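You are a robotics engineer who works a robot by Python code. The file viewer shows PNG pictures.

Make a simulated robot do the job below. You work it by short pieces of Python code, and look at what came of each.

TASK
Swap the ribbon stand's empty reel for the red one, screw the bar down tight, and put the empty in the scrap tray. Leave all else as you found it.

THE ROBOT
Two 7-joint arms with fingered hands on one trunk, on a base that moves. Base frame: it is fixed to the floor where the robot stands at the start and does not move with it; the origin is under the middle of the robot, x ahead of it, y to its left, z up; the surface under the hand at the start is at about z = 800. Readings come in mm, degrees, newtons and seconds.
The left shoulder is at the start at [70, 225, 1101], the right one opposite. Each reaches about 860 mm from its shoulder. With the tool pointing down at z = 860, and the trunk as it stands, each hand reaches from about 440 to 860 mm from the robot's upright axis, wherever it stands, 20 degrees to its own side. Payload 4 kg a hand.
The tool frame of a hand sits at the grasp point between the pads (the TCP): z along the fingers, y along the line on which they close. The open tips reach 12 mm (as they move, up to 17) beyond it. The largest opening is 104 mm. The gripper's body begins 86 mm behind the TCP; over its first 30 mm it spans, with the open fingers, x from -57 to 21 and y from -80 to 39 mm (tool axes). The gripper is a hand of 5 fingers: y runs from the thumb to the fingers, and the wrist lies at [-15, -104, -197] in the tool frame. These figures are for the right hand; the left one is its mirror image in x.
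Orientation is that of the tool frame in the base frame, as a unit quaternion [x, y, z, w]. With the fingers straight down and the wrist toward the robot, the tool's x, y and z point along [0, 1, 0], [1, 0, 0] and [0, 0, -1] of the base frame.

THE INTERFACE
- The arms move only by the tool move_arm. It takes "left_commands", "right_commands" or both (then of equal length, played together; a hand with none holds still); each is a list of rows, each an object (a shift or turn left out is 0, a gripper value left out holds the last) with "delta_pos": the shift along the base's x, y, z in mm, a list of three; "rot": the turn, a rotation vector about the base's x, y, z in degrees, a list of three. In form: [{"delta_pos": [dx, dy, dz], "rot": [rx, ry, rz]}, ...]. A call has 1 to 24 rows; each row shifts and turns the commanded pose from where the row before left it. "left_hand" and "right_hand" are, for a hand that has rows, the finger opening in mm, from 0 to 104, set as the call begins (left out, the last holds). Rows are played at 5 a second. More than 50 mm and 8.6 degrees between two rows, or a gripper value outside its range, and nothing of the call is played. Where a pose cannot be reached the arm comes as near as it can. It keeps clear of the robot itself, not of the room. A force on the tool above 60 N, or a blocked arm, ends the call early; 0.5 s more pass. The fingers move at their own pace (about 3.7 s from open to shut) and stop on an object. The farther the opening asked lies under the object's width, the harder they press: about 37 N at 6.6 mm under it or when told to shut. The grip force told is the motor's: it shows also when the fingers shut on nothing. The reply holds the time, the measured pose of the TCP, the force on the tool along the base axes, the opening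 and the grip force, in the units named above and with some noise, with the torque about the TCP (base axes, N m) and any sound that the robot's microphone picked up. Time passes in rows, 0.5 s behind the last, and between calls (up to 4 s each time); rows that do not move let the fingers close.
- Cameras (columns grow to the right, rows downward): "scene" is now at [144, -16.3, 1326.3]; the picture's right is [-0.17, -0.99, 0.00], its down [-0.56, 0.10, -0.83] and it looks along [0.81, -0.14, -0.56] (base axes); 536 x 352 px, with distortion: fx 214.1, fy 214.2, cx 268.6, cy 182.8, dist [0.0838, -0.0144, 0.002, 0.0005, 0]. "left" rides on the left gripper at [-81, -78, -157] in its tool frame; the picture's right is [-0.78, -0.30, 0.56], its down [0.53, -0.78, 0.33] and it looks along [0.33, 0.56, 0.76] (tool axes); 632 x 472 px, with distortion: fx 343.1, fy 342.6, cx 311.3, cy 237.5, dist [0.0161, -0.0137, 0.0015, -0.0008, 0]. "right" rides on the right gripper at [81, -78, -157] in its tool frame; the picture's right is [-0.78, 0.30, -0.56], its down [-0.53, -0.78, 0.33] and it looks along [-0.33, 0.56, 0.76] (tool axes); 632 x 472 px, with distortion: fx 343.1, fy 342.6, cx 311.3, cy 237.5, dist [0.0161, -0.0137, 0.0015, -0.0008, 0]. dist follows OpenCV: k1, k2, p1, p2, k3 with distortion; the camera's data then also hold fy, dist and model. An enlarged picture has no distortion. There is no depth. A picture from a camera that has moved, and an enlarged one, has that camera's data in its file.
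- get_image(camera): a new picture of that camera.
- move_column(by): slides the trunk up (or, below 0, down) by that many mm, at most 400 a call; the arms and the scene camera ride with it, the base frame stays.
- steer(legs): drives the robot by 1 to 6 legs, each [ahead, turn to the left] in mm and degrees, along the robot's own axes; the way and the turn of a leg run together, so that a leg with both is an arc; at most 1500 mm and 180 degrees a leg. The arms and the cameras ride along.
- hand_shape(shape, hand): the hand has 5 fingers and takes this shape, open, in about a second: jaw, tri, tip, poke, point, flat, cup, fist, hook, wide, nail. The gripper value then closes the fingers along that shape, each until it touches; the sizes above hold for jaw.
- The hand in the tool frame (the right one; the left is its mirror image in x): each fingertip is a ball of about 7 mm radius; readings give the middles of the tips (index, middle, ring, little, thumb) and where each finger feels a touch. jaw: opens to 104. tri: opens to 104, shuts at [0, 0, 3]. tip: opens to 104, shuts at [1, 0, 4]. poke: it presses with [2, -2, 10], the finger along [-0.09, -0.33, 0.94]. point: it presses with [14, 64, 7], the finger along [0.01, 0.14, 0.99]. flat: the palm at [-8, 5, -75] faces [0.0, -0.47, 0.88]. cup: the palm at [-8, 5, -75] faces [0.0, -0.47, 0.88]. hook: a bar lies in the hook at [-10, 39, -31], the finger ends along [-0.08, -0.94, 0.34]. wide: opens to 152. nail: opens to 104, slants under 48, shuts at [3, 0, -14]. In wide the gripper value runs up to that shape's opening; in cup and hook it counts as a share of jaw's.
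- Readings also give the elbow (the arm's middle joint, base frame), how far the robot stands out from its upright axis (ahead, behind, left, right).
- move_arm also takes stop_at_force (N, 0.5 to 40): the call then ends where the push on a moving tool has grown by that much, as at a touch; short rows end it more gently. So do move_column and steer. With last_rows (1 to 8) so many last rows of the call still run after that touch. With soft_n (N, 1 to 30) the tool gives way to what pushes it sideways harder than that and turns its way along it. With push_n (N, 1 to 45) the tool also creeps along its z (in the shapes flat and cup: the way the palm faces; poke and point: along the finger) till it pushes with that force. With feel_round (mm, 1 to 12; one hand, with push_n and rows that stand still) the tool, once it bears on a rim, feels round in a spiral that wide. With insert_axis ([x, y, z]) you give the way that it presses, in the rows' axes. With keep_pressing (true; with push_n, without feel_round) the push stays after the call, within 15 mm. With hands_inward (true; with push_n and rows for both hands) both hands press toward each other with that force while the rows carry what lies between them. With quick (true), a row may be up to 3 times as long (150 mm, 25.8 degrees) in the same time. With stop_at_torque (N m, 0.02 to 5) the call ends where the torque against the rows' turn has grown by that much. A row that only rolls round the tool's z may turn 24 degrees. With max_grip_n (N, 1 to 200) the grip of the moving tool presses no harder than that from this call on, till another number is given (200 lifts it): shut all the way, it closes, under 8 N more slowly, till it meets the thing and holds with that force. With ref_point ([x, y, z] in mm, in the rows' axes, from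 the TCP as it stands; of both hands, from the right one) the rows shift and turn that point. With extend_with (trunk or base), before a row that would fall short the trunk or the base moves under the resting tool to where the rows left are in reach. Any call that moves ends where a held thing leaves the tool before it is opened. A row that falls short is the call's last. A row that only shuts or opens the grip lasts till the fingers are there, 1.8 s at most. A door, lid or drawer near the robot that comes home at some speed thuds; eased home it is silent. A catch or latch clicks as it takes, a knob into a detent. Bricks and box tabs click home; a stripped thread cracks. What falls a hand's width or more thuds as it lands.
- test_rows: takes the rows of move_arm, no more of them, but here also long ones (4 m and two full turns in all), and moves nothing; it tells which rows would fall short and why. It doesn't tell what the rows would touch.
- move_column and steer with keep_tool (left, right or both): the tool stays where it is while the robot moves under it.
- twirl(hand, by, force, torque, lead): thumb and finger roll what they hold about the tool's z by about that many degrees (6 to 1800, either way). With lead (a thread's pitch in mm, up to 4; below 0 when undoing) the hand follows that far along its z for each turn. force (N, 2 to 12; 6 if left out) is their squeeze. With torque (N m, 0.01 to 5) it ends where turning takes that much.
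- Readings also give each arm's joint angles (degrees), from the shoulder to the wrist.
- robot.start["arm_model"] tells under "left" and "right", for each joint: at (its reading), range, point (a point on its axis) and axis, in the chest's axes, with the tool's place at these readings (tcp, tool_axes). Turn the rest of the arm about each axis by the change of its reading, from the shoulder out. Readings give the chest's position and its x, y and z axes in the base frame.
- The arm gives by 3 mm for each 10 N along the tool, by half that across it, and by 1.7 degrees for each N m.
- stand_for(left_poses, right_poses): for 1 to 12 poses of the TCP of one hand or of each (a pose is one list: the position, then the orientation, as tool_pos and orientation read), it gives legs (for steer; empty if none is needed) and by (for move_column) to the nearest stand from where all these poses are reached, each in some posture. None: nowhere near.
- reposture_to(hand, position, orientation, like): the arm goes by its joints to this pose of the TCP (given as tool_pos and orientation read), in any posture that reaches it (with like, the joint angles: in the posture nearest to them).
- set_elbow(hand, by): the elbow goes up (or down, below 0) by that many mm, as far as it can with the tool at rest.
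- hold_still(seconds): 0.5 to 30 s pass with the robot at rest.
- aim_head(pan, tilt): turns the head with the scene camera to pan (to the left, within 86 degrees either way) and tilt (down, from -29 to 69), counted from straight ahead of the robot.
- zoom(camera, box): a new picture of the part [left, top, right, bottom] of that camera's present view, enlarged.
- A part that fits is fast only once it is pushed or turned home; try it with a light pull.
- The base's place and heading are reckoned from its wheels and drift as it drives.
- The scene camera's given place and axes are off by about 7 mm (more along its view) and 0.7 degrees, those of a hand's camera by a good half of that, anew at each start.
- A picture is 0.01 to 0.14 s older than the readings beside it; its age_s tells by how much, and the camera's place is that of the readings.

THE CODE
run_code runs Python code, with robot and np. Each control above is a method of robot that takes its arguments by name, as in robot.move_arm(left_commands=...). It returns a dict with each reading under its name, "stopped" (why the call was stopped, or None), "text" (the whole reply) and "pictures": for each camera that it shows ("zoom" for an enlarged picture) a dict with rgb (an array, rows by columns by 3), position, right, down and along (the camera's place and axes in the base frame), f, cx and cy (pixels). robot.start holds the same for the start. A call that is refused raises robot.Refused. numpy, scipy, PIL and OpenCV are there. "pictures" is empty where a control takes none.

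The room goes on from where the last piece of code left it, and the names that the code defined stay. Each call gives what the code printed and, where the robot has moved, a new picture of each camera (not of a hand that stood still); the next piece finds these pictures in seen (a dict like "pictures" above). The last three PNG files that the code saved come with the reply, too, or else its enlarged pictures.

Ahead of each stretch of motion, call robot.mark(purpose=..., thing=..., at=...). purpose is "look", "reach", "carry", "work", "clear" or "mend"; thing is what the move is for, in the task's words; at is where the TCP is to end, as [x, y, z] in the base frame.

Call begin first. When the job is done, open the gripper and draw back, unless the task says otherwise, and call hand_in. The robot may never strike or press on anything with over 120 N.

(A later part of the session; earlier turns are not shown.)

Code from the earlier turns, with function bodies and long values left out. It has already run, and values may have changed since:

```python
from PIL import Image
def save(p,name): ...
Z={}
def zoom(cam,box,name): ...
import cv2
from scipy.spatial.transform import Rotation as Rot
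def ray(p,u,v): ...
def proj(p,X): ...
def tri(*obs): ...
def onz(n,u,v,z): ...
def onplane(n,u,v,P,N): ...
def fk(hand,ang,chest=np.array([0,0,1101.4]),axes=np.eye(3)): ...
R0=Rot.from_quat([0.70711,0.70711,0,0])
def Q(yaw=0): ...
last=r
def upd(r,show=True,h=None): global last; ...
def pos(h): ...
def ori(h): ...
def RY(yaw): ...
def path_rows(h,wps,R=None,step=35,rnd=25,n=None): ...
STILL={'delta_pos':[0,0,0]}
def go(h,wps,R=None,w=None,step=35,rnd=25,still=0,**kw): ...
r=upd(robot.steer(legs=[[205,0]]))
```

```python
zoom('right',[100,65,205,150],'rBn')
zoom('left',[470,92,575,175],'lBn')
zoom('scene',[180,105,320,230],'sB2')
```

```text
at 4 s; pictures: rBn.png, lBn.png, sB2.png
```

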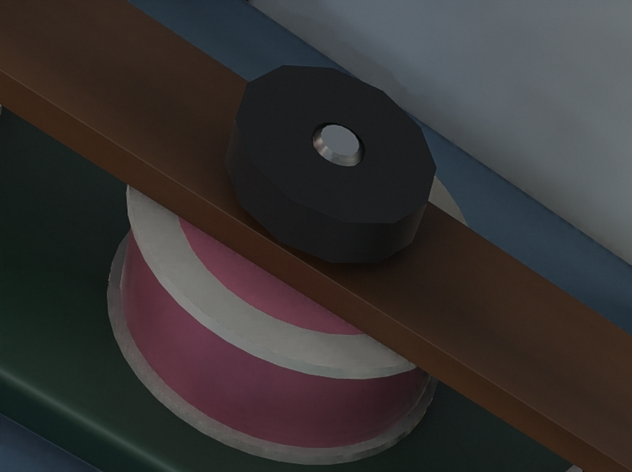

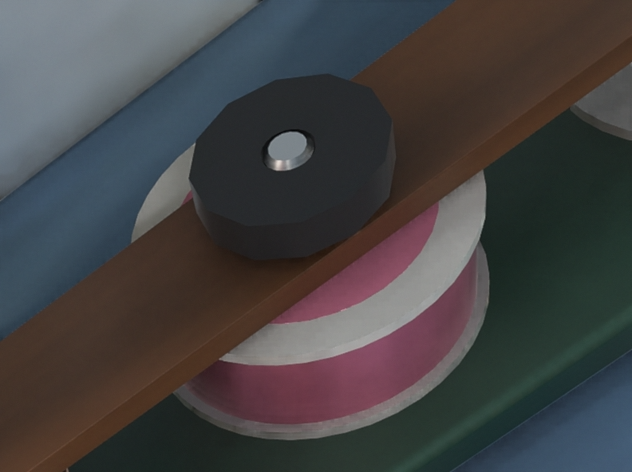

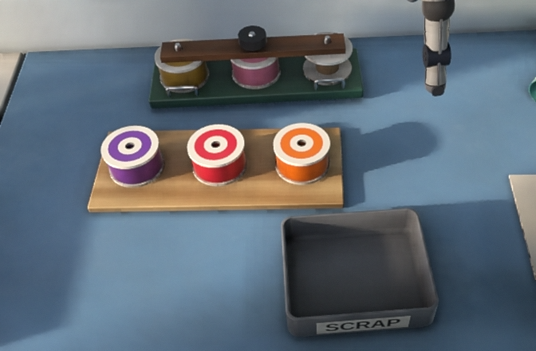

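```python
C,e=tri(('rBn',340,140),('lBn',287,145)); print('centre post top',C,e, tri(('rBn',340,140),('lBn',287,145),('sB',259,114)))
print('L post top',tri(('rB',145,71),('lB',209,317)))
print('R post top',tri(('rB',517,314),('lB',547,67)))
print('L hole',tri(('rB',146,81),('lB',212,321)))
print('R hole',tri(('rB',513,320),('lB',544,77)))
for nm,a,b in [('BL',(116,33),(165,328)),('FL',(70,67),(194,363)),('BR',(556,325),(564,31)),('FR',(539,362),(619,59)),('FLb',(72,82),(199,368)),('FRb',(532,370),(615,72))]:
    print('bar',nm,tri(('rB',*a),('lB',*b)))
zt=C[2]-1.5
vs=[(283,65),(336,69),(384,92),(420,127),(436,168),(428,203),(396,223),(347,221),(296,199),(256,161),(236,117),(247,82)]
V=np.array([onz('rBn',*v,zt) for v in vs]); print('nut R',V.mean(0),np.linalg.norm(V-V.mean(0),axis=1))
vs=[(329,74),(371,86),(393,118),(389,161),(359,199),(310,223),(256,227),(212,212),(189,180),(196,140),(227,103),(275,80)]
V=np.array([onz('lBn',*v,zt) for v in vs]); print('nut L',V.mean(0),np.linalg.norm(V-V.mean(0),axis=1))
def vh(n,top,bot,z):
    X=onz(n,*top,z); zs=np.arange(z-60,z+60,0.1)
    e=[np.linalg.norm(proj(Z[n],[X[0],X[1],k])-bot) for k in zs]; return z-zs[int(np.argmin(e))],min(e)
print('nut h',vh('rBn',(396,223),(381,263),zt),vh('lBn',(256,227),(266,260),zt))
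print('red hole',tri(('rB',31,408),('leftB',588,252)))
print('wall',onz('rB',122,0,794),onz('rB',632,350,794),onz('lB',0,400,794),onz('lB',525,0,794))
print('table corner',tri(('leftB',312,248),('sceneB',161,124)), tri(('leftB',495,375),('sB2',88,212)),tri(('rightB',127,337),('sB2',343,209)))
```

```text
centre post top [924.3  84.6 859.4] [0.3, 0.3] (array([921.1,  83. , 867.7]), [3.4, 4.1, 6.2])
L post top (array([919.2, 172.7, 847. ]), [0.1, 0.1])
R post top (array([928.7,  -2. , 851.4]), [0.6, 0.6])
L hole (array([919.2, 172.4, 841.9]), [0.1, 0.1])
R hole (array([929.9,  -2.1, 844.2]), [0.4, 0.4])
bar BL (array([932.3, 193.5, 840.8]), [0.4, 0.4])
bar FL (array([904.2, 191.8, 840.1]), [0.4, 0.4])
bar BR (array([944.3, -21.2, 844.7]), [0.7, 0.7])
bar FR (array([916.2, -23.4, 844.9]), [0.2, 0.2])
bar FLb (array([903.7, 191.1, 833.3]), [0.5, 0.5])
bar FRb (array([916.7, -23.4, 836.2]), [0.1, 0.1])
nut R [924.5  84.6 857.9] [16.4 16.2 16.1 16.2 16.1 16.4 16.5 16.2 16.  15.9 16.5 16.7]
nut L [924.3  84.1 857.9] [16.5 16.7 16.4 16.8 17.3 17.1 16.6 16.7 17.1 17.2 17.3 16.8]
nut h (np.float64(11.499999999988972), np.float64(0.055010661166057816)) (np.float64(11.39999999998895), np.float64(3.483073841622626))
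red hole (array([778. , 115.7, 828. ]), [0.5, 0.5])
wall [990.8 233.2 794. ] [1010.3  -73.5  794. ] [989.  306.1 794. ] [1011.7  -54.8  794. ]
table corner (array([973.1, 387.5, 802.4]), [2.0, 2.0]) (array([718.8, 245.1, 800.3]), [3.5, 3.5]) (array([724.2, -20.9, 800.6]), [1.9, 1.9])
at 4 s; pictures: none, as the robot has not moved
```

```python
robot.mark(purpose='reach',thing='nut of the bar',at=[924,84,856])
r=upd(robot.hand_shape(shape='tip',hand='left'),h='left'); print(r['left_fingertips'])
r=go('left',[[905,105,935],[922,85,890]],R=RY(3),w=54,still=1); print(r['left_fingertips'],r['left_joint angles'])
```

```text
left pos [ 766.1  280.9 1059.8] rot [0. 0. 0.] F [-0.6 -0.2  0.5] M [0.01, -0.01, -0.02] w 101.6 g 0.1 elbow [ 491.3  477.3 1076.2]
  t 5.1 stopped: None []
[[-0.7, 56.6, 3.0], [9.0, -3.1, -43.5], [24.8, -7.3, -49.4], [36.2, -7.8, -55.9], [-0.7, -59.2, 2.3]]
left pos [921.1  83.8 892.9] rot [ 0.1 -0.2  2.9] F [0.1 0.5 0.5] M [0.0, 0.01, 0.02] w 54.2 g 0.1 elbow [ 591.9  296.1 1024.3]
  t 7.6 stopped: None ["left joints allow a turn about the tool's z of: [80.0, -60.0]"]
[[-0.2, 33.4, 4.8], [9.0, -4.7, -47.0], [25.2, -7.3, -54.8], [35.7, -8.0, -61.6], [-0.3, -34.9, 1.8]] [74.6, 15.5, -63.6, 67.5, 39.6, -78.7, 48.0]
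at 8 s; pictures: scene, left
```

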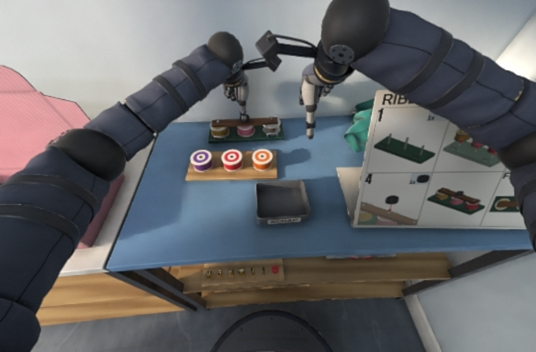

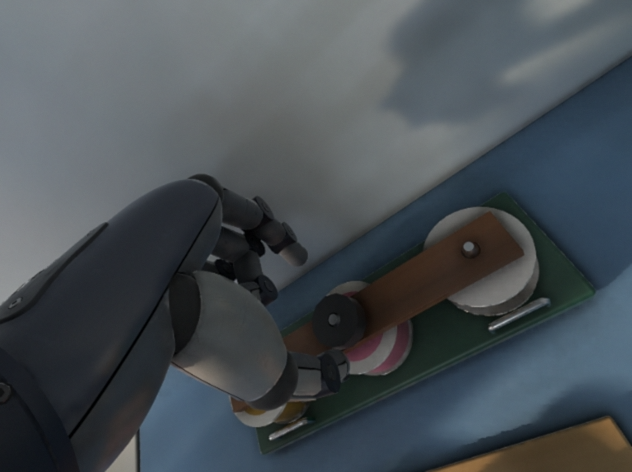

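```python
def tips(h,r=None):
    r=r or last
    return np.array(r[h+'_tool_pos'])+Rot.from_quat(r[h+'_orientation']).apply(np.array(r[h+'_fingertips']))
def overlay(n,pts=(),balls=(),circles=(),out=None):
    p=Z[n]; im=np.ascontiguousarray(p['rgb']).astype('uint8').copy()
    im=(255*(im/255.0)**0.65).astype('uint8')
    for X in pts:
        u=proj(p,X); cv2.drawMarker(im,(int(round(u[0])),int(round(u[1]))),(255,255,0),cv2.MARKER_CROSS,7,1)
    for X in balls:
        d=np.array(X)-p['position']; d/=np.linalg.norm(d); a=np.cross(d,[0,0,1.]); a/=np.linalg.norm(a); b=np.cross(d,a)
        U=np.array([proj(p,X+7*(np.cos(t)*a+np.sin(t)*b)) for t in np.linspace(0,2*np.pi,40)])
        cv2.polylines(im,[np.round(U*8).astype('int32')],True,(0,255,255),1,cv2.LINE_AA,3)
    for X,rad in circles:
        U=np.array([proj(p,np.array(X)+rad*np.array([np.cos(t),np.sin(t),0])) for t in np.linspace(0,2*np.pi,60)])
        cv2.polylines(im,[np.round(U*8).astype('int32')],True,(0,255,0),1,cv2.LINE_AA,3)
    Image.fromarray(im).save((out or n)+'.png')
S={'C':last}
zoom('left',[255,190,555,410],'lC'); zoom('right',[90,20,240,135],'rC'); zoom('scene',[210,90,285,140],'sC')
T=tips('left'); print(T)
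for n in ('lC','rC','sC'): overlay(n,pts=[C],balls=[T[0],T[4]])
```

```text
[[954.5  85.3 888.2]
 [915.8  92.5 939.9]
 [912.3 108.5 947.7]
 [911.  119.  954.5]
 [886.3  81.7 891. ]]
at 8 s; pictures: lC.png, rC.png, sC.png
```

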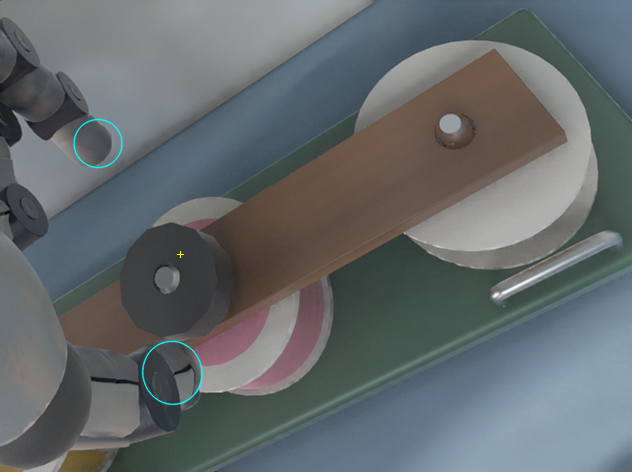

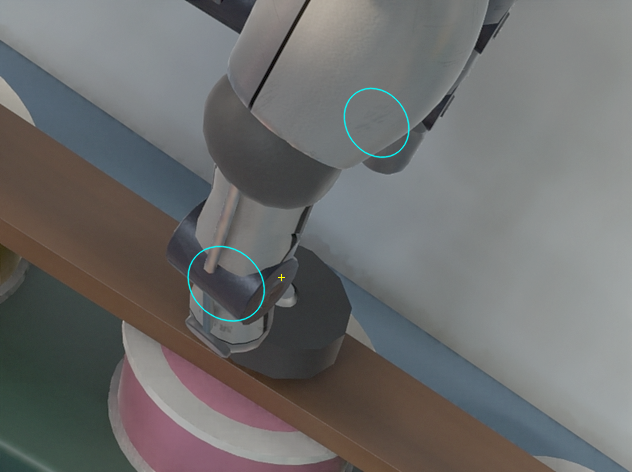

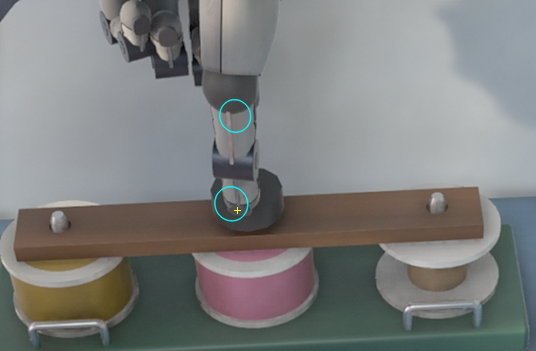

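```python
np.set_printoptions(precision=2,suppress=True)
for n in ('rB','rC','sB','sC','lB','lC'): print(n,Z[n]['position'],Z[n]['along']*100)
print(last['chest position'],last['chest axes'],last['robot x, y, heading'],last['right_tool_pos'])
zoom('right',[10,5,270,220],'rC2'); zoom('scene',[200,105,292,150],'sC2'); zoom('left',[215,270,415,460],'lC2')
for n in ('rC2','sC2','lC2'): overlay(n)
```

```text
rB [ 671.7    3.  1148.9] [ 55.62 -33.28 -76.15]
rC [ 671.5    2.5 1147.4] [ 55.45 -33.51 -76.18]
sB [ 335.9    1.3 1298.1] [ 60.35   0.08 -79.73]
sC [ 337.4    1.2 1297.6] [ 60.25   0.08 -79.81]
lB [ 686.6  201.  1218.4] [ 55.5   33.5  -76.15]
lC [ 847.7   -2.  1049.2] [ 53.92  36.39 -75.95]
[208.7, 1.5, 1100.9] [[1.0, 0.0004, -0.0001], [-0.0004, 1.0, 0.0], [0.0001, 0.0, 1.0]] [208.4, 1.8, 0.1] [752.1, -79.5, 989.3]
at 8 s; pictures: rC2.png, sC2.png, lC2.png
```

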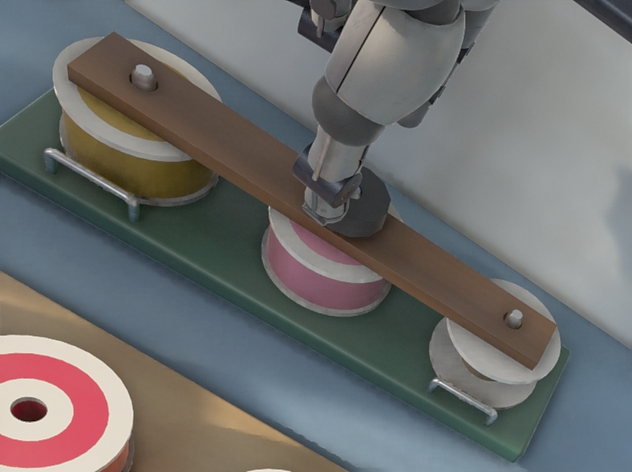

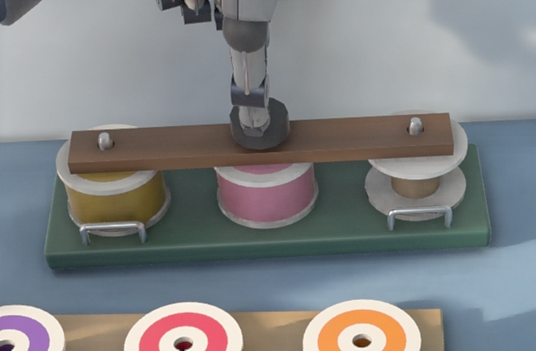

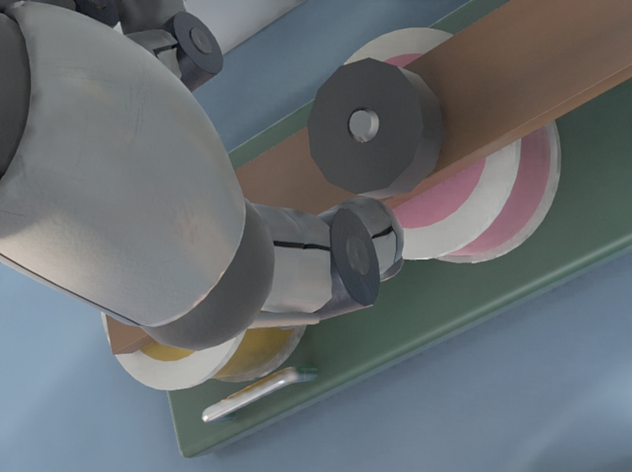

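```python
from scipy.optimize import least_squares
OBS=[] # (picture, camera, pose group, point, u, v)
def add(n,cam,g,**k):
    for a,(u,v) in k.items(): OBS.append((n,cam,g,a,u,v))
add('l1','left','0',pC=(378,72),pL=(206,254),bFL=(187,312),bBL=(158,284),red=(526,395))
add('l3','left','0',org=(388,165),wFR=(556,209),wBR=(399,105))
add('r1','right','0',pR=(462,162),bFR=(497,255),bBR=(532,204),org=(68,433))
add('r3','right','0',red=(121,90),wFR=(331,397),wBR=(439,262))
add('s1','scene','0',pC=(252,86),pL=(96,122),pR=(409,82),bFL=(58,150),bBL=(61,122),bFR=(449,99),bBR=(442,73),red=(185,297),org=(369,275))
add('rBn','right','B',pC=(340,140)); add('lBn','left','B',pC=(287,145))
add('rB','right','B',pL=(145,71),pR=(517,314),bBL=(116,33),bFL=(70,67),bBR=(556,325),bFR=(539,362),red=(31,408))
add('rightB','right','B',org=(121,250),wBR=(186,238),wFR=(127,332))
add('lB','left','B',pL=(209,317),pR=(547,67),bBL=(165,328),bFL=(194,363),bBR=(564,31),bFR=(619,59)); add('leftB','left','B',red=(588,252))
add('sB','scene','B',pC=(259,114),pL=(104,136),pR=(416,121),bBL=(72,132),bFL=(69,165),bBR=(449,113),bFR=(455,146),red=(184,345),org=(362,341))
add('lC','left','C',pC=(164,278),pR=(450,124),bBR=(494,49),bFR=(565,130)); add('lC2','left','C',bFL=(113,355))
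add('rC2','right','C',pL=(143,71),pR=(516,314),bBL=(113,32),bFL=(67,66),bBR=(555,324),bFR=(538,361),red=(28,409))
def campose(p,e1,e2=None):
    M=np.array([p['right'],p['down'],p['along']]).T; o=np.array(p['position'],float)
    o=o+M@e1[:3]; M=M@Rot.from_rotvec(np.radians(e1[3:])).as_matrix()
    if e2 is not None:
        o=o+e2[:3]; M=Rot.from_rotvec(np.radians(e2[3:])).as_matrix()@M
    q=dict(p); q.update(position=o,right=M[:,0],down=M[:,1],along=M[:,2]); return q
FING=[('lC','left',tips('left',S['C'])[0],88,141)]
def solve(show=True):
    groups=sorted({(c,g) for _,c,g,*_ in OBS})
    names=['x','y','yaw','zb','s','hl','hw','hp','hc','redx','redy','orgx','orgy','zr','w1x','w1y','w2x','w2y','zw']
    x0=np.r_[[924,84,3,843,87,107,14,7,16,778,113,778,24,831,724,-19,834,-17,800],np.zeros(18+3+6*len(groups))]; N=len(names)
    def un(x):
        m=dict(zip(names,x)); Rz=Rot.from_euler('z',m['yaw'],degrees=True)
        L=lambda a,b,c:np.array([m['x'],m['y'],m['zb']])+Rz.apply([a,b,c])
        P={'pC':L(0,0,m['hc']),'pL':L(0,m['s'],m['hp']),'pR':L(0,-m['s'],m['hp']),'bFL':L(-m['hw'],m['hl'],0),'bBL':L(m['hw'],m['hl'],0),'bFR':L(-m['hw'],-m['hl'],0),'bBR':L(m['hw'],-m['hl'],0),
           'red':np.array([m['redx'],m['redy'],m['zr']]),'org':np.array([m['orgx'],m['orgy'],m['zr']]),'wFR':np.array([m['w1x'],m['w1y'],m['zw']]),'wBR':np.array([m['w2x'],m['w2y'],m['zw']])}
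        E={c:x[N+6*i:N+6*i+6] for i,c in enumerate(['left','right','scene'])}
        od=x[N+18:N+21]; G={g:x[N+21+6*i:N+27+6*i] for i,g in enumerate(groups)}
        return m,P,E,od,G
    def res(x):
        m,P,E,od,G=un(x); out=[]; cache={}
        for n,c,g,a,u,v in OBS:
            if n not in cache: cache[n]=campose(Z[n],E[c],G[(c,g)])
            X=P[a]
            if g=='0': X=Rot.from_euler('z',od[2],degrees=True).apply(X)+[od[0],od[1],0]
            out+=list((proj(cache[n],X)-[u,v])/1.3)
        for n,c,X,u,v in FING: out+=list((proj(campose(Z[n],E[c]),X)-[u,v])/(Z[n]['f']*1.5/200))
        for c in E: out+=list(E[c]/([4,4,5,.4,.4,.4] if c=='scene' else [2.5,2.5,3,.25,.25,.25]))
        out+=list(od/[4,3,.3])
        for g in G: out+=list(G[g]/[.7,.7,.7,.12,.12,.12])
        return np.array(out)
    s=least_squares(res,x0); m,P,E,od,G=un(s.x); sd=np.sqrt(np.diag(np.linalg.inv(s.jac.T@s.jac)))
    if show:
        print('chi2',2*s.cost,len(s.fun)-len(s.x)); print({k:(round(v,1),round(float(sd[i]),1)) for i,(k,v) in enumerate((k,float(v)) for k,v in m.items())}); print(E,od); print(G)
    return m,P,E,G
m,PP,E,G=solve()
```

```text
chi2 62.475623716260934 111
{'x': (916.1, 1.7), 'y': (84.8, 1.4), 'yaw': (4.1, 0.2), 'zb': (852.1, 2.1), 's': (85.4, 0.3), 'hl': (105.4, 0.4), 'hw': (13.9, 0.1), 'hp': (6.4, 0.3), 'hc': (16.3, 0.3), 'redx': (773.5, 1.6), 'redy': (115.4, 1.4), 'orgx': (775.3, 1.6), 'orgy': (27.1, 1.4), 'zr': (837.3, 2.2), 'w1x': (723.0, 1.7), 'w1y': (-15.6, 1.5), 'w2x': (830.8, 1.9), 'w2y': (-13.6, 1.5), 'zw': (803.5, 2.5)}
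{'left': array([2.04, 0.23, 1.77, 0.04, 0.16, 0.02]), 'right': array([ 1.4 , -0.2 , -5.17,  0.  , -0.18,  0.1 ]), 'scene': array([-2.73,  1.43,  8.17, -0.27, -0.36,  0.17])} [-0.77 -0.56 -0.1 ]
{('left', '0'): array([-0.05,  0.28, -0.03,  0.05, -0.  ,  0.05]), ('left', 'B'): array([-0.26, -0.56, -0.03, -0.11,  0.05,  0.  ]), ('left', 'C'): array([ 0.4 ,  0.17, -0.07,  0.03, -0.04, -0.08]), ('right', '0'): array([ 0.11, -0.18,  0.16, -0.  ,  0.01, -0.06]), ('right', 'B'): array([-0.38, -0.07, -0.26, -0.03,  0.08,  0.02]), ('right', 'C'): array([ 0.16,  0.27,  0.38,  0.08, -0.07,  0.03]), ('scene', '0'): array([-0.04, -0.07,  0.07, -0.01, -0.04,  0.  ]), ('scene', 'B'): array([ 0.06,  0.16, -0.23,  0.04,  0.06,  0.  ])}
at 8 s; pictures: none, as the robot has not moved
```

```python
def cz(cam,box,name):
    zoom(cam,box,name+'_raw'); Z[name]=campose(Z[name+'_raw'],E[cam]); import os; os.remove(name+'_raw.png'); return Z[name]
r=go('left',[[916.3,84.9,865]],R=RY(3),step=20,still=1); S['D']=r
cz('left',[240,215,400,365],'lD'); cz('right',[100,50,205,140],'rD'); cz('scene',[215,95,280,140],'sD')
T=tips('left'); print(T)
for n in ('lD','rD','sD'): overlay(n,pts=[PP['pC']],balls=[T[0],T[4]],circles=[(PP['pC']-[0,0,1.5],16)])
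```

```text
left pos [917.3  85.6 863.2] rot [0.   0.32 3.  ] F [0.1 0.4 0. ] M [0.02, -0.02, 0.01] w 54.2 g 0.1 elbow [ 585.2  301.1 1007.9]
  t 8.6 stopped: None ["left joints allow a turn about the tool's z of: [80.0, -60.0]"]
[[950.64  87.15 858.21]
 [912.4   94.35 910.23]
 [909.   110.39 918.04]
 [907.79 120.84 924.85]
 [882.45  83.47 861.6 ]]
at 9 s; pictures: scene, left, lD.png, rD.png, sD.png
```

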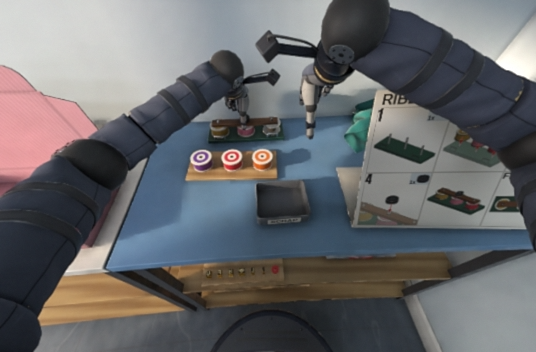

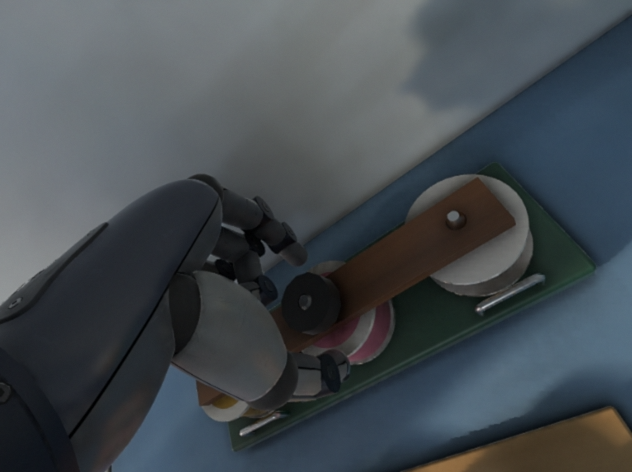

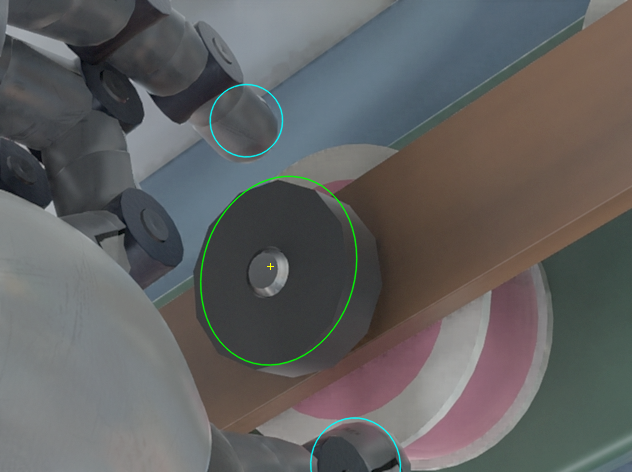

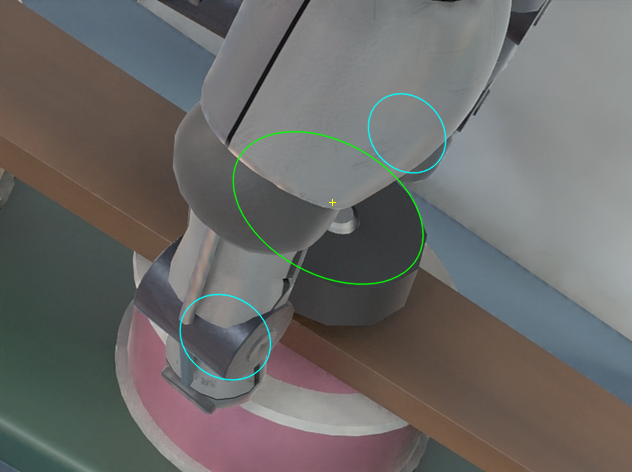

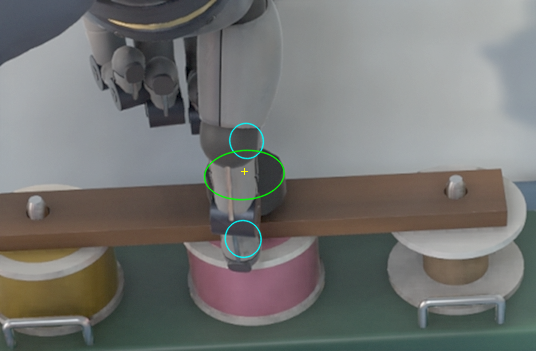

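```python
robot.mark(purpose='work',thing='nut of the bar',at=[917,85,877])
r=upd(robot.twirl(hand='left',by=-360,force=9,lead=-1.5),h='left'); S['E']=r; print(r['left_fingertips'])
cz('left',[240,215,400,365],'lE'); cz('right',[100,50,205,140],'rE'); cz('scene',[215,95,280,140],'sE')
T=tips('left'); print(T)
for n in ('lE','rE','sE'): overlay(n,pts=[PP['pC']],balls=[T[0],T[4]],circles=[(PP['pC']-[0,0,1.5],16)])
```

```text
left pos [917.   84.4 865. ] rot [-0.73 -0.24  2.27] F [-1.3 -0.2 -0.6] M [-0.03, 0.03, 0.0] w 39.4 g 0.0 elbow [574.4 269.8 961.4]
  t 66.4 stopped: None ['left_mean force: [-0.17, 0.0, -0.08]', 'right_mean force: [0.14, -0.05, 0.08]', 'fingers rolled: -360.0', 'strokes: 7']
[[0.5, 26.5, 4.1], [8.1, -4.0, -47.6], [25.7, -7.3, -57.1], [37.0, -7.4, -63.9], [-0.1, -28.5, 2.9]]
[[943.48  85.9  861.  ]
 [912.47  92.94 912.48]
 [908.43 110.51 921.74]
 [907.86 121.88 928.39]
 [888.54  83.13 861.99]]
at 66 s; pictures: scene, left, lE.png, rE.png, sE.png
```

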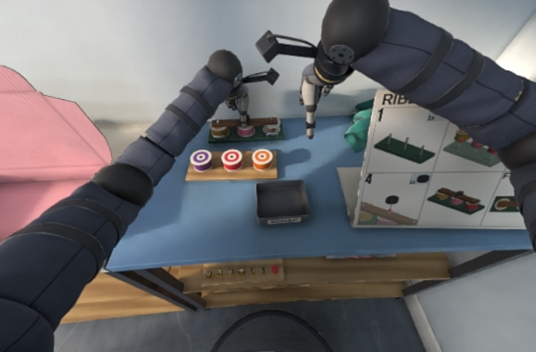

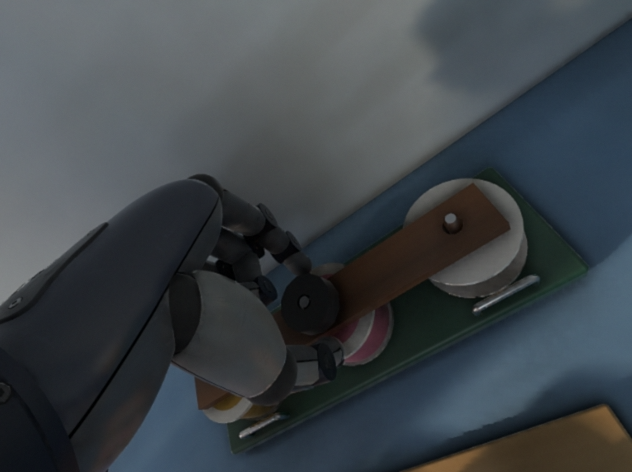

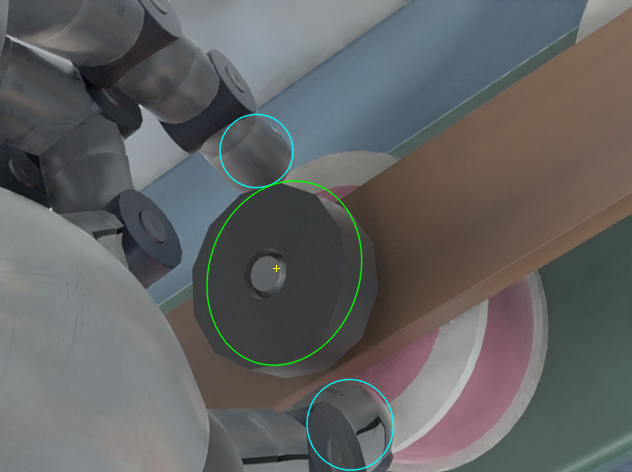

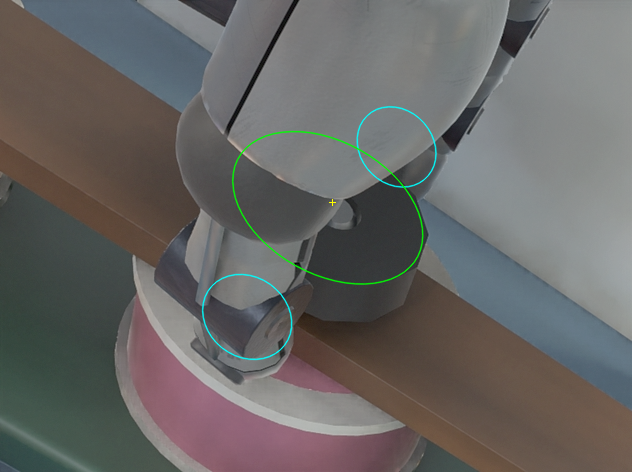

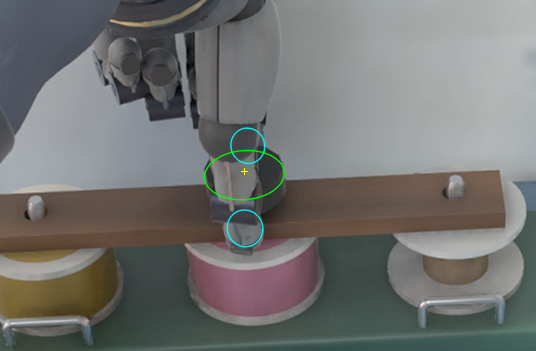

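```python
r=upd(robot.twirl(hand='left',by=-1440,force=7,lead=-1.2),h='left'); S['F']=r; print(r['left_fingertips'])
def look3(tag,extra=True):
    cz('left',[240,215,400,365],'l'+tag); cz('right',[100,50,205,140],'r'+tag); cz('scene',[215,95,280,140],'s'+tag)
    T=tips('left'); print(T[[0,4]])
    for n in ('l','r','s'): overlay(n+tag,pts=[PP['pC']],balls=[T[0],T[4]] if extra else [])
look3('F')
```

```text
Traceback (most recent call last):
  File "code22", line 2, in <module>
    r=upd(robot.twirl(hand='left',by=-1440,force=7,lead=-1.2),h='left'); S['F']=r; print(r['left_fingertips'])
          ~~~~~~~~~~~^^^^^^^^^^^^^^^^^^^^^^^^^^^^^^^^^^^^^^^^
Refused: the controller broke the call off; the robot may have moved
at 136 s; pictures: scene, left
```

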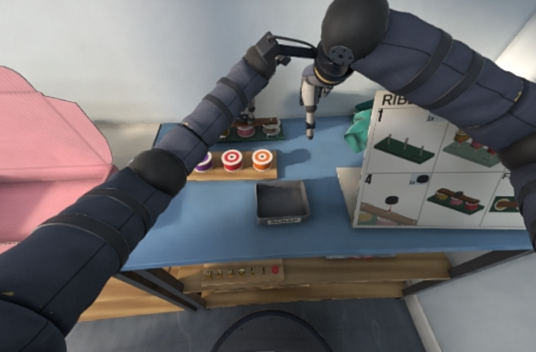

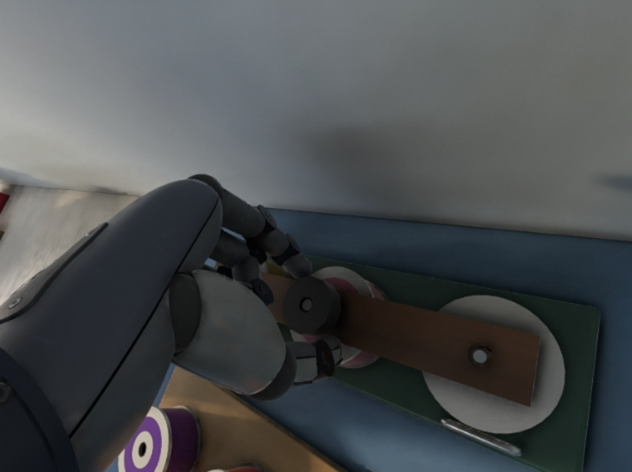

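```python
import time
r=robot.get_image(camera='right'); print(r['text'])
if 'left_tool_pos' not in r: r=robot.hold_still(seconds=0.5)
upd(r); print(r['text']); S['F']=r
def look3(tag,extra=True):
    cz('left',[240,215,400,365],'l'+tag); cz('right',[100,50,205,140],'r'+tag); cz('scene',[215,95,280,140],'s'+tag)
    T=tips('left'); print(T[[0,4]])
    for n in ('l','r','s'): overlay(n+tag,pts=[PP['pC']],balls=[T[0],T[4]] if extra else [])
look3('F')
```

```text
taken
left pos [915.8  85.  869.4] rot [-1.66 -0.83 45.07] F [0.5 0.1 0.2] M [0.02, -0.01, 0.03] w 35.8 g 0.1 elbow [586.7 206.  986.5]
right pos [752.1 -79.6 989.1] rot [0.08 0.08 0.  ] F [ 0.   0.5 -0.1] M [-0.02, 0.01, 0.0] w 103.7 g 0.0 elbow [ 573.5 -370.2 1068.2]
  t 136.8 stopped: None ['left_mean force: [0.02, 0.07, -0.48]', 'right_mean force: [0.02, 0.09, 0.33]']
clock: 136.8
left_tool_pos: [915.8, 85.0, 869.4]
left_orientation: [0.382, 0.924, -0.005, 0.015]
left_ft_force: [0.5, 0.1, 0.2]
left_mean force: [0.02, 0.07, -0.48]
left_moment: [0.02, -0.01, 0.03]
left_gripper_width: 35.8
left_gripper_force: 0.1
left_shape: tip
left_fingertips: [[-0.1, 25.7, 3.6], [9.3, -3.7, -48.3], [25.3, -7.3, -56.2], [37.2, -7.7, -61.4], [0.3, -27.0, 2.3]]
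left_joint angles: [66.8, -1.3, -46.0, 55.1, 6.1, -99.3, 75.9]
left_elbow: [586.7, 206.0, 986.5]
right_tool_pos: [752.1, -79.6, 989.1]
right_orientation: [0.707, 0.707, 0.0, -0.001]
right_ft_force: [0.0, 0.5, -0.1]
right_mean force: [0.02, 0.09, 0.33]
right_moment: [-0.02, 0.01, 0.0]
right_gripper_width: 103.7
right_gripper_force: 0.0
right_shape: jaw
right_fingertips: [[6.9, 57.6, 3.0], [-11.0, 58.7, 4.2], [-28.2, 59.1, 0.0], [-42.0, 56.9, -18.9], [-0.5, -59.1, 1.4]]
right_joint angles: [81.6, 29.7, -64.1, 110.2, -126.7, 101.7, -112.5]
right_elbow: [573.5, -370.2, 1068.2]
trunk travel left (down, up): [-597.0, 343.0]
robot x, y, heading: [208.4, 1.8, 0.1]
stands out: [751.0, 270.0, 308.0, 446.0]
chest position: [209.0, 0.5, 1102.2]
chest axes: [[1.0, 0.0003, -0.0002], [-0.0003, 1.0, 0.0001], [0.0002, -0.0001, 1.0]]
head pan, tilt: [0.1, 52.9]
[[934.1  103.05 865.86]
 [896.58  66.05 867.03]]
at 137 s; pictures: scene, lF.png, rF.png, sF.png
```

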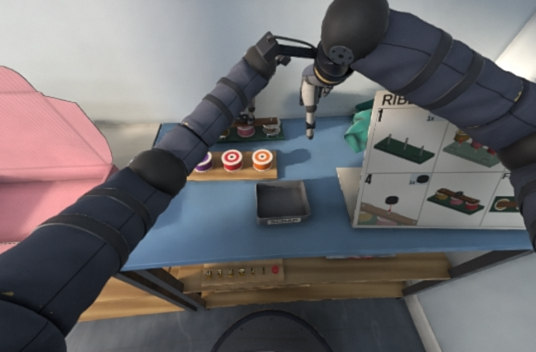

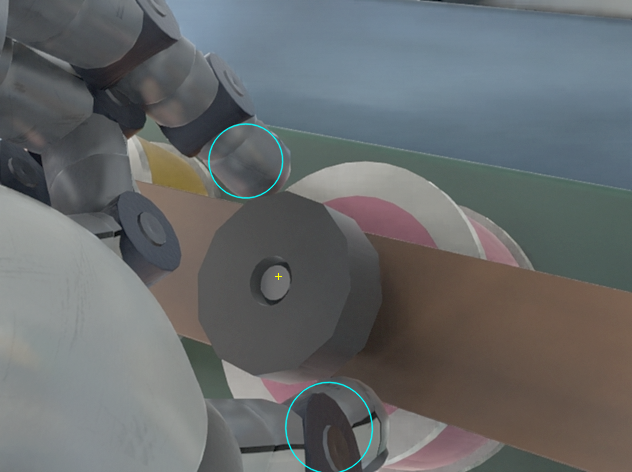

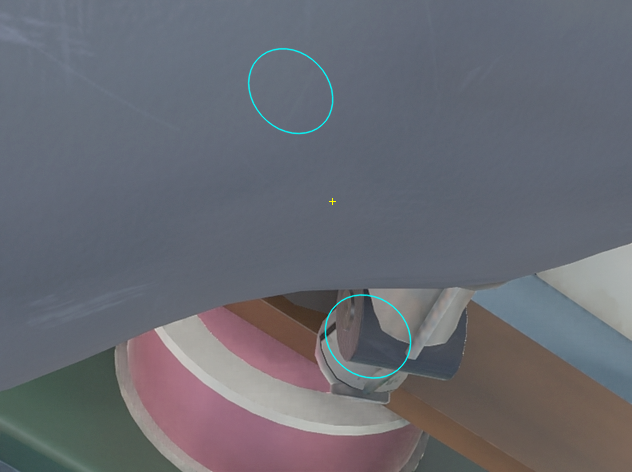

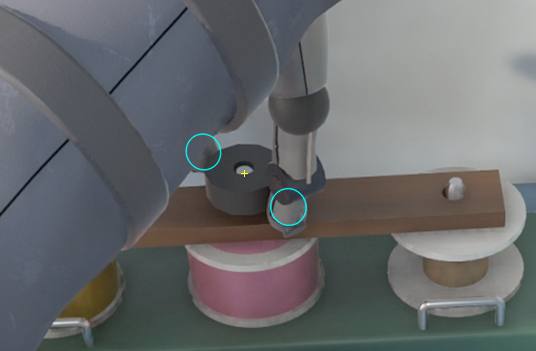

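```python
def roll_rows(h,R,target=None,mx=8.0):
    rv=(R*ori(h).inv()).as_rotvec(degrees=True); d=np.zeros(3) if target is None else np.array(target)-pos(h)
    n=max(1,int(np.ceil(np.linalg.norm(rv)/mx)))
    return [{'delta_pos':[float(v) for v in d/n],'rot':[float(v) for v in rv/n]} for _ in range(n)]
robot.mark(purpose='work',thing='nut of the bar',at=[916,85,877])
r=upd(robot.move_arm(left_commands=[STILL]+roll_rows('left',RY(-15),[916.5,85,867]),left_hand=42),h='left')
t0=time.time()
r=upd(robot.twirl(hand='left',by=-330,force=7,lead=-1.5),h='left'); S['G']=r; print(time.time()-t0)
look3('G')
```

```text
left pos [916.7  86.3 866.9] rot [  0.16   0.   -15.21] F [-0.2 -0.8 -0.3] M [0.02, -0.01, 0.03] w 39.7 g 0.0 elbow [571.4 285.1 968. ]
  t 139.3 stopped: None ["left joints allow a turn about the tool's z of: [60.0, -80.0]"]
left pos [915.7  84.3 867.9] rot [-0.16 -0.32 14.54] F [-0.6  0.2 -0.1] M [-0.04, 0.03, -0.02] w 30.8 g 0.1 elbow [581.  255.4 966.3]
  t 188.9 stopped: None ['left_mean force: [0.29, 0.13, -0.46]', 'right_mean force: [-0.05, 0.23, -0.02]', 'fingers rolled: -330.0', 'strokes: 6']
299.78332710266113
[[938.93  90.42 864.43]
 [892.28  79.46 865.17]]
at 189 s; pictures: scene, left, lG.png, rG.png, sG.png
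```

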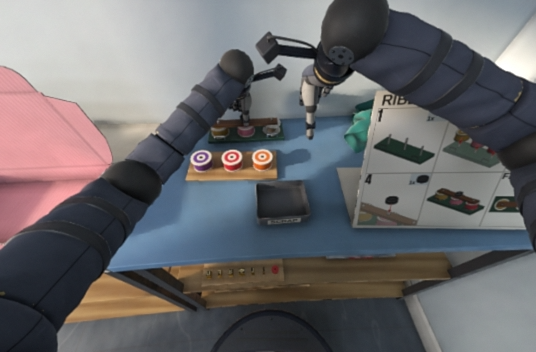

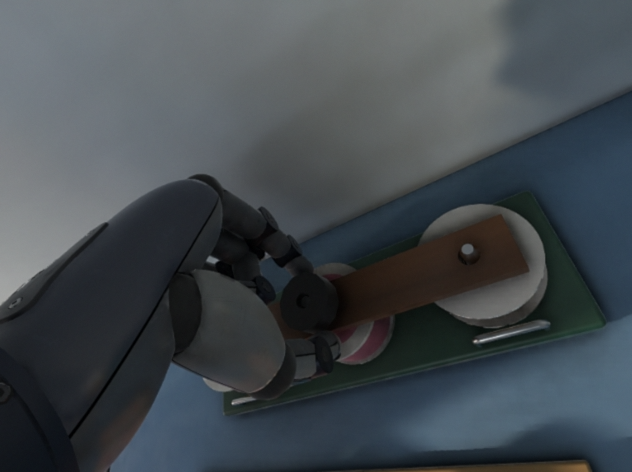

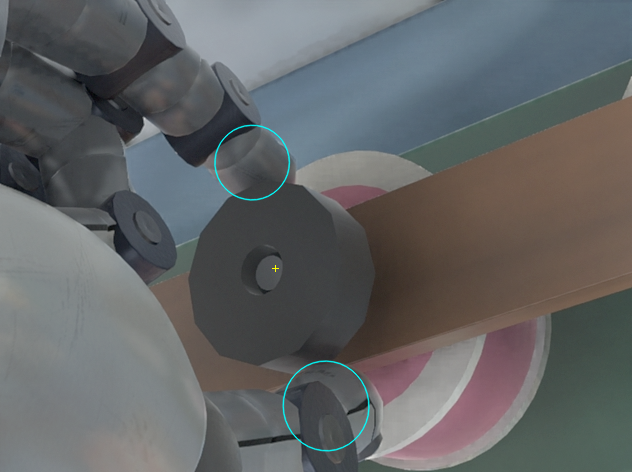

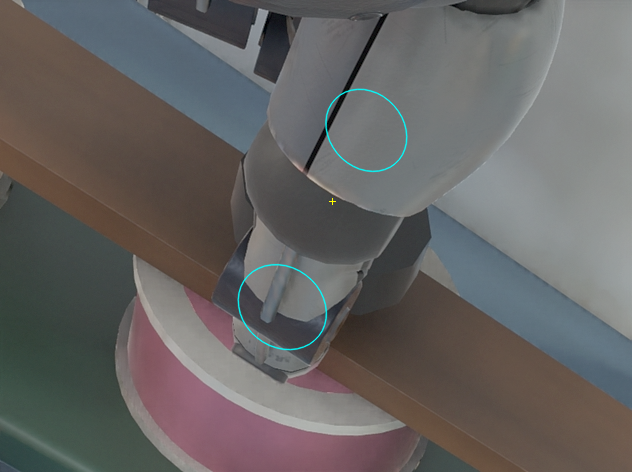

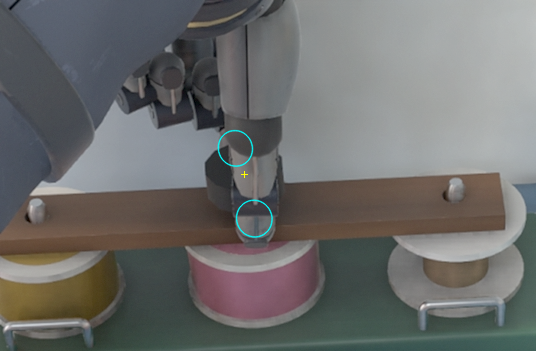

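```python
t0=time.time()
r=upd(robot.twirl(hand='left',by=-330,force=7,lead=-1.25),h='left'); S['H']=r; print(time.time()-t0)
look3('H')
```

```text
left pos [915.5  83.8 870.5] rot [-1.08 -0.42 44.71] F [-0.1  0.6  0.2] M [0.04, -0.02, -0.01] w 34.4 g 0.1 elbow [582.6 194.9 979.1]
  t 235.1 stopped: None ['left_mean force: [0.72, -0.15, -0.27]', 'right_mean force: [0.32, 0.1, -0.01]', 'fingers rolled: -330.0', 'strokes: 6']
208.51872658729553
[[933.11 101.12 866.29]
 [897.55  65.68 868.12]]
at 235 s; pictures: scene, left, lH.png, rH.png, sH.png
```

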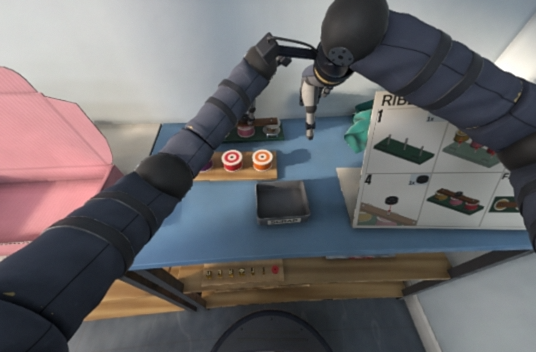

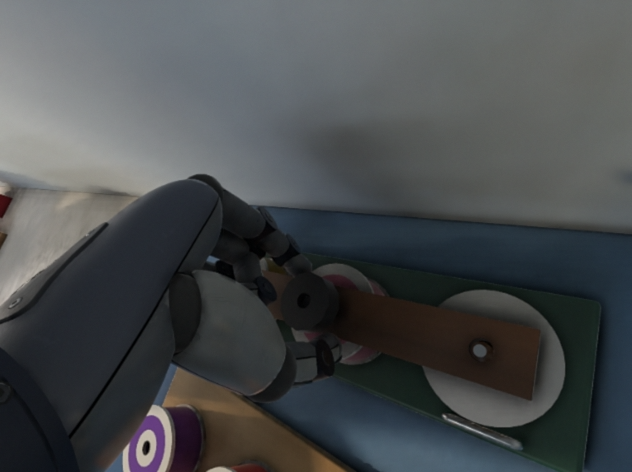

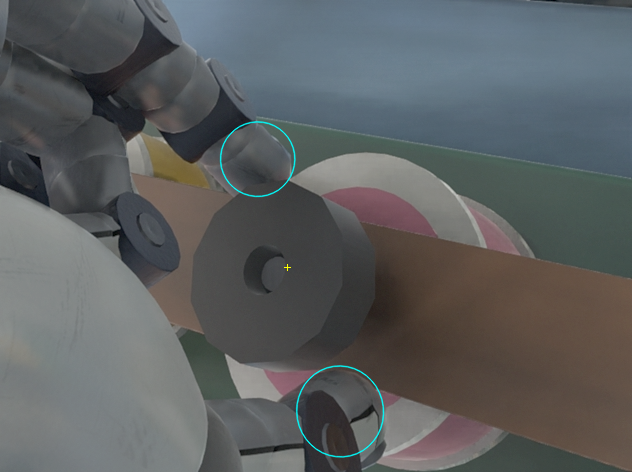

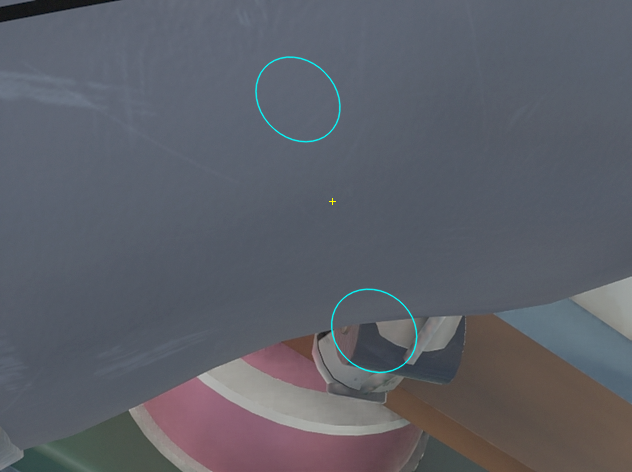

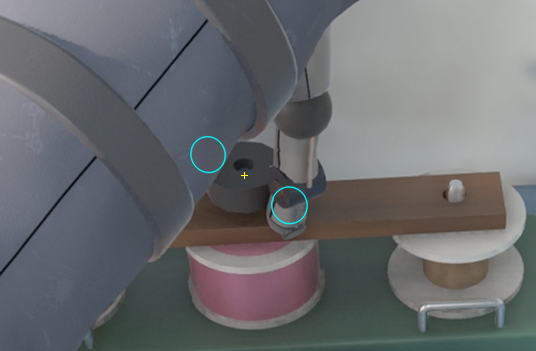

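```python
NX,NY=916.3,84.8
zN=869.3
t0=time.time()
r=upd(robot.move_arm(left_commands=[STILL]+roll_rows('left',RY(-55),[NX,NY,zN],8.5),left_hand=43),h='left'); print(r['stands out'],r['left_joint angles'])
cz('left',[240,215,400,365],'lI0'); overlay('lI0',pts=[PP['pC']])
r=upd(robot.move_arm(left_commands=[STILL]+roll_rows('left',RY(40),[NX,NY,zN+0.4],8.5)+[{'delta_pos':[0,0,1.5]}],left_hand=0,max_grip_n=8),h='left'); S['I']=r
print(time.time()-t0)
cz('left',[240,215,400,365],'lI'); overlay('lI',pts=[PP['pC']]); cz('scene',[215,95,280,140],'sI'); overlay('sI',pts=[PP['pC']])
```

```text
left pos [918.1  85.6 867.5] rot [  0.     0.17 -54.83] F [0.  0.1 0.6] M [0.0, -0.01, 0.0] w 42.1 g 0.1 elbow [586.4 279.4 989.6]
  t 238.3 stopped: None ["left joints allow a turn about the tool's z of: [20.0, -120.0]"]
[773.0, 270.0, 354.0, 446.0] [67.2, 11.2, -38.4, 51.2, 61.2, -75.5, -32.9]
left pos [912.6  83.7 870.8] rot [ 0.08 -0.41 40.05] F [-1.8  2.2 -1.4] M [0.03, -0.02, 0.01] w 27.2 g 8.0 elbow [588.  209.3 980.7]
  t 242.6 stopped: None ['left_touch: [[0.5, 15.2, 4.4], -, -, -, [-1.1, -12.8, 2.9]]', "left joints allow a turn about the tool's z of: [120.0, -30.0]"]
38.37529444694519
at 243 s; pictures: scene, left, lI0.png, lI.png, sI.png
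```

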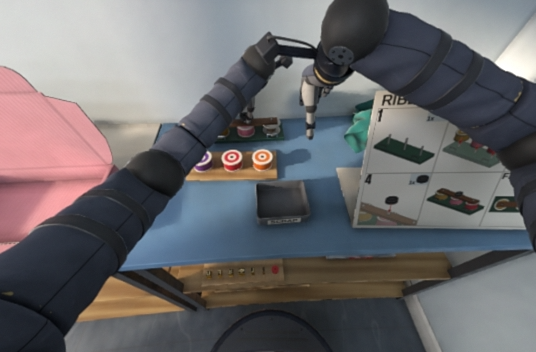

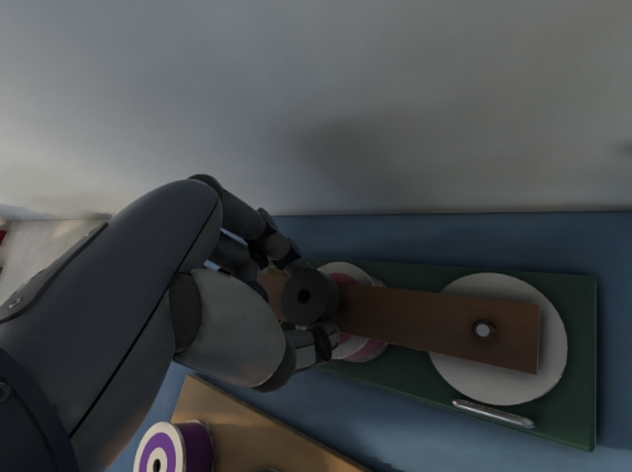

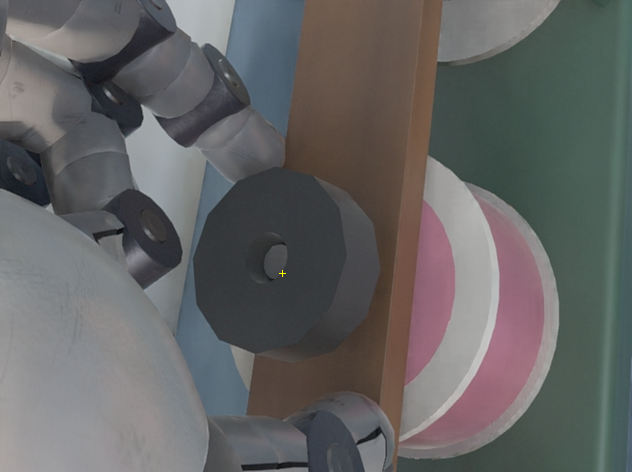

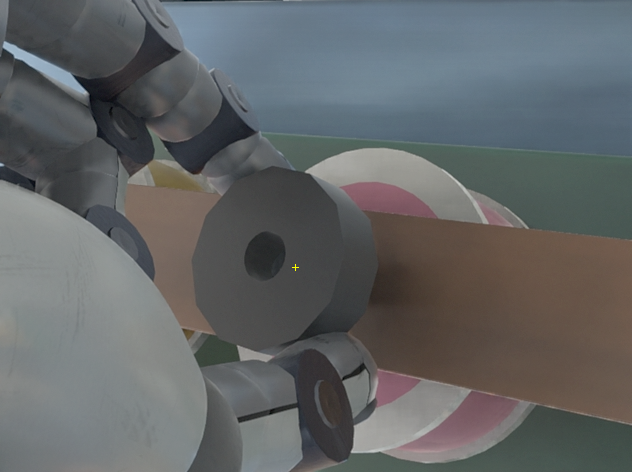

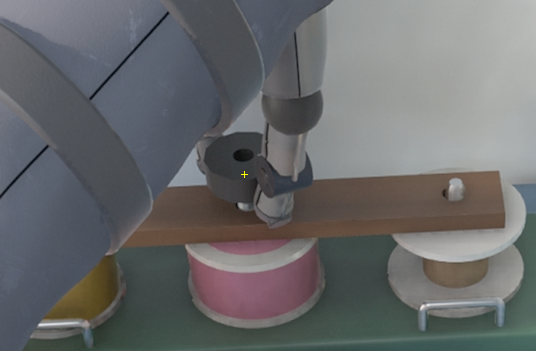

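```python
robot.mark(purpose='carry',thing='nut of the bar',at=[880,260,812])
r=upd(robot.move_arm(left_commands=[{'delta_pos':[-0.3,0.5,3]},{'delta_pos':[0,0,5]},{'delta_pos':[0,0,7]},{'delta_pos':[0,0,8]}]),h='left'); S['J']=r
look3('J')
```

```text
left pos [914.5  84.5 895.9] rot [ 0.   -0.33 39.69] F [-0.9  0.2  0.3] M [-0.04, -0.02, 0.03] w 30.8 g 3.4 elbow [587.2 208.8 994.9]
  t 243.8 stopped: None ['left_touch: [[1.1, 17.1, 2.8], -, -, -, [-1.0, -13.0, 2.4]]', "left joints allow a turn about the tool's z of: [120.0, -30.0]"]
[[931.33  98.07 893.12]
 [899.92  71.09 893.2 ]]
at 244 s; pictures: scene, left, lJ.png, rJ.png, sJ.png
```

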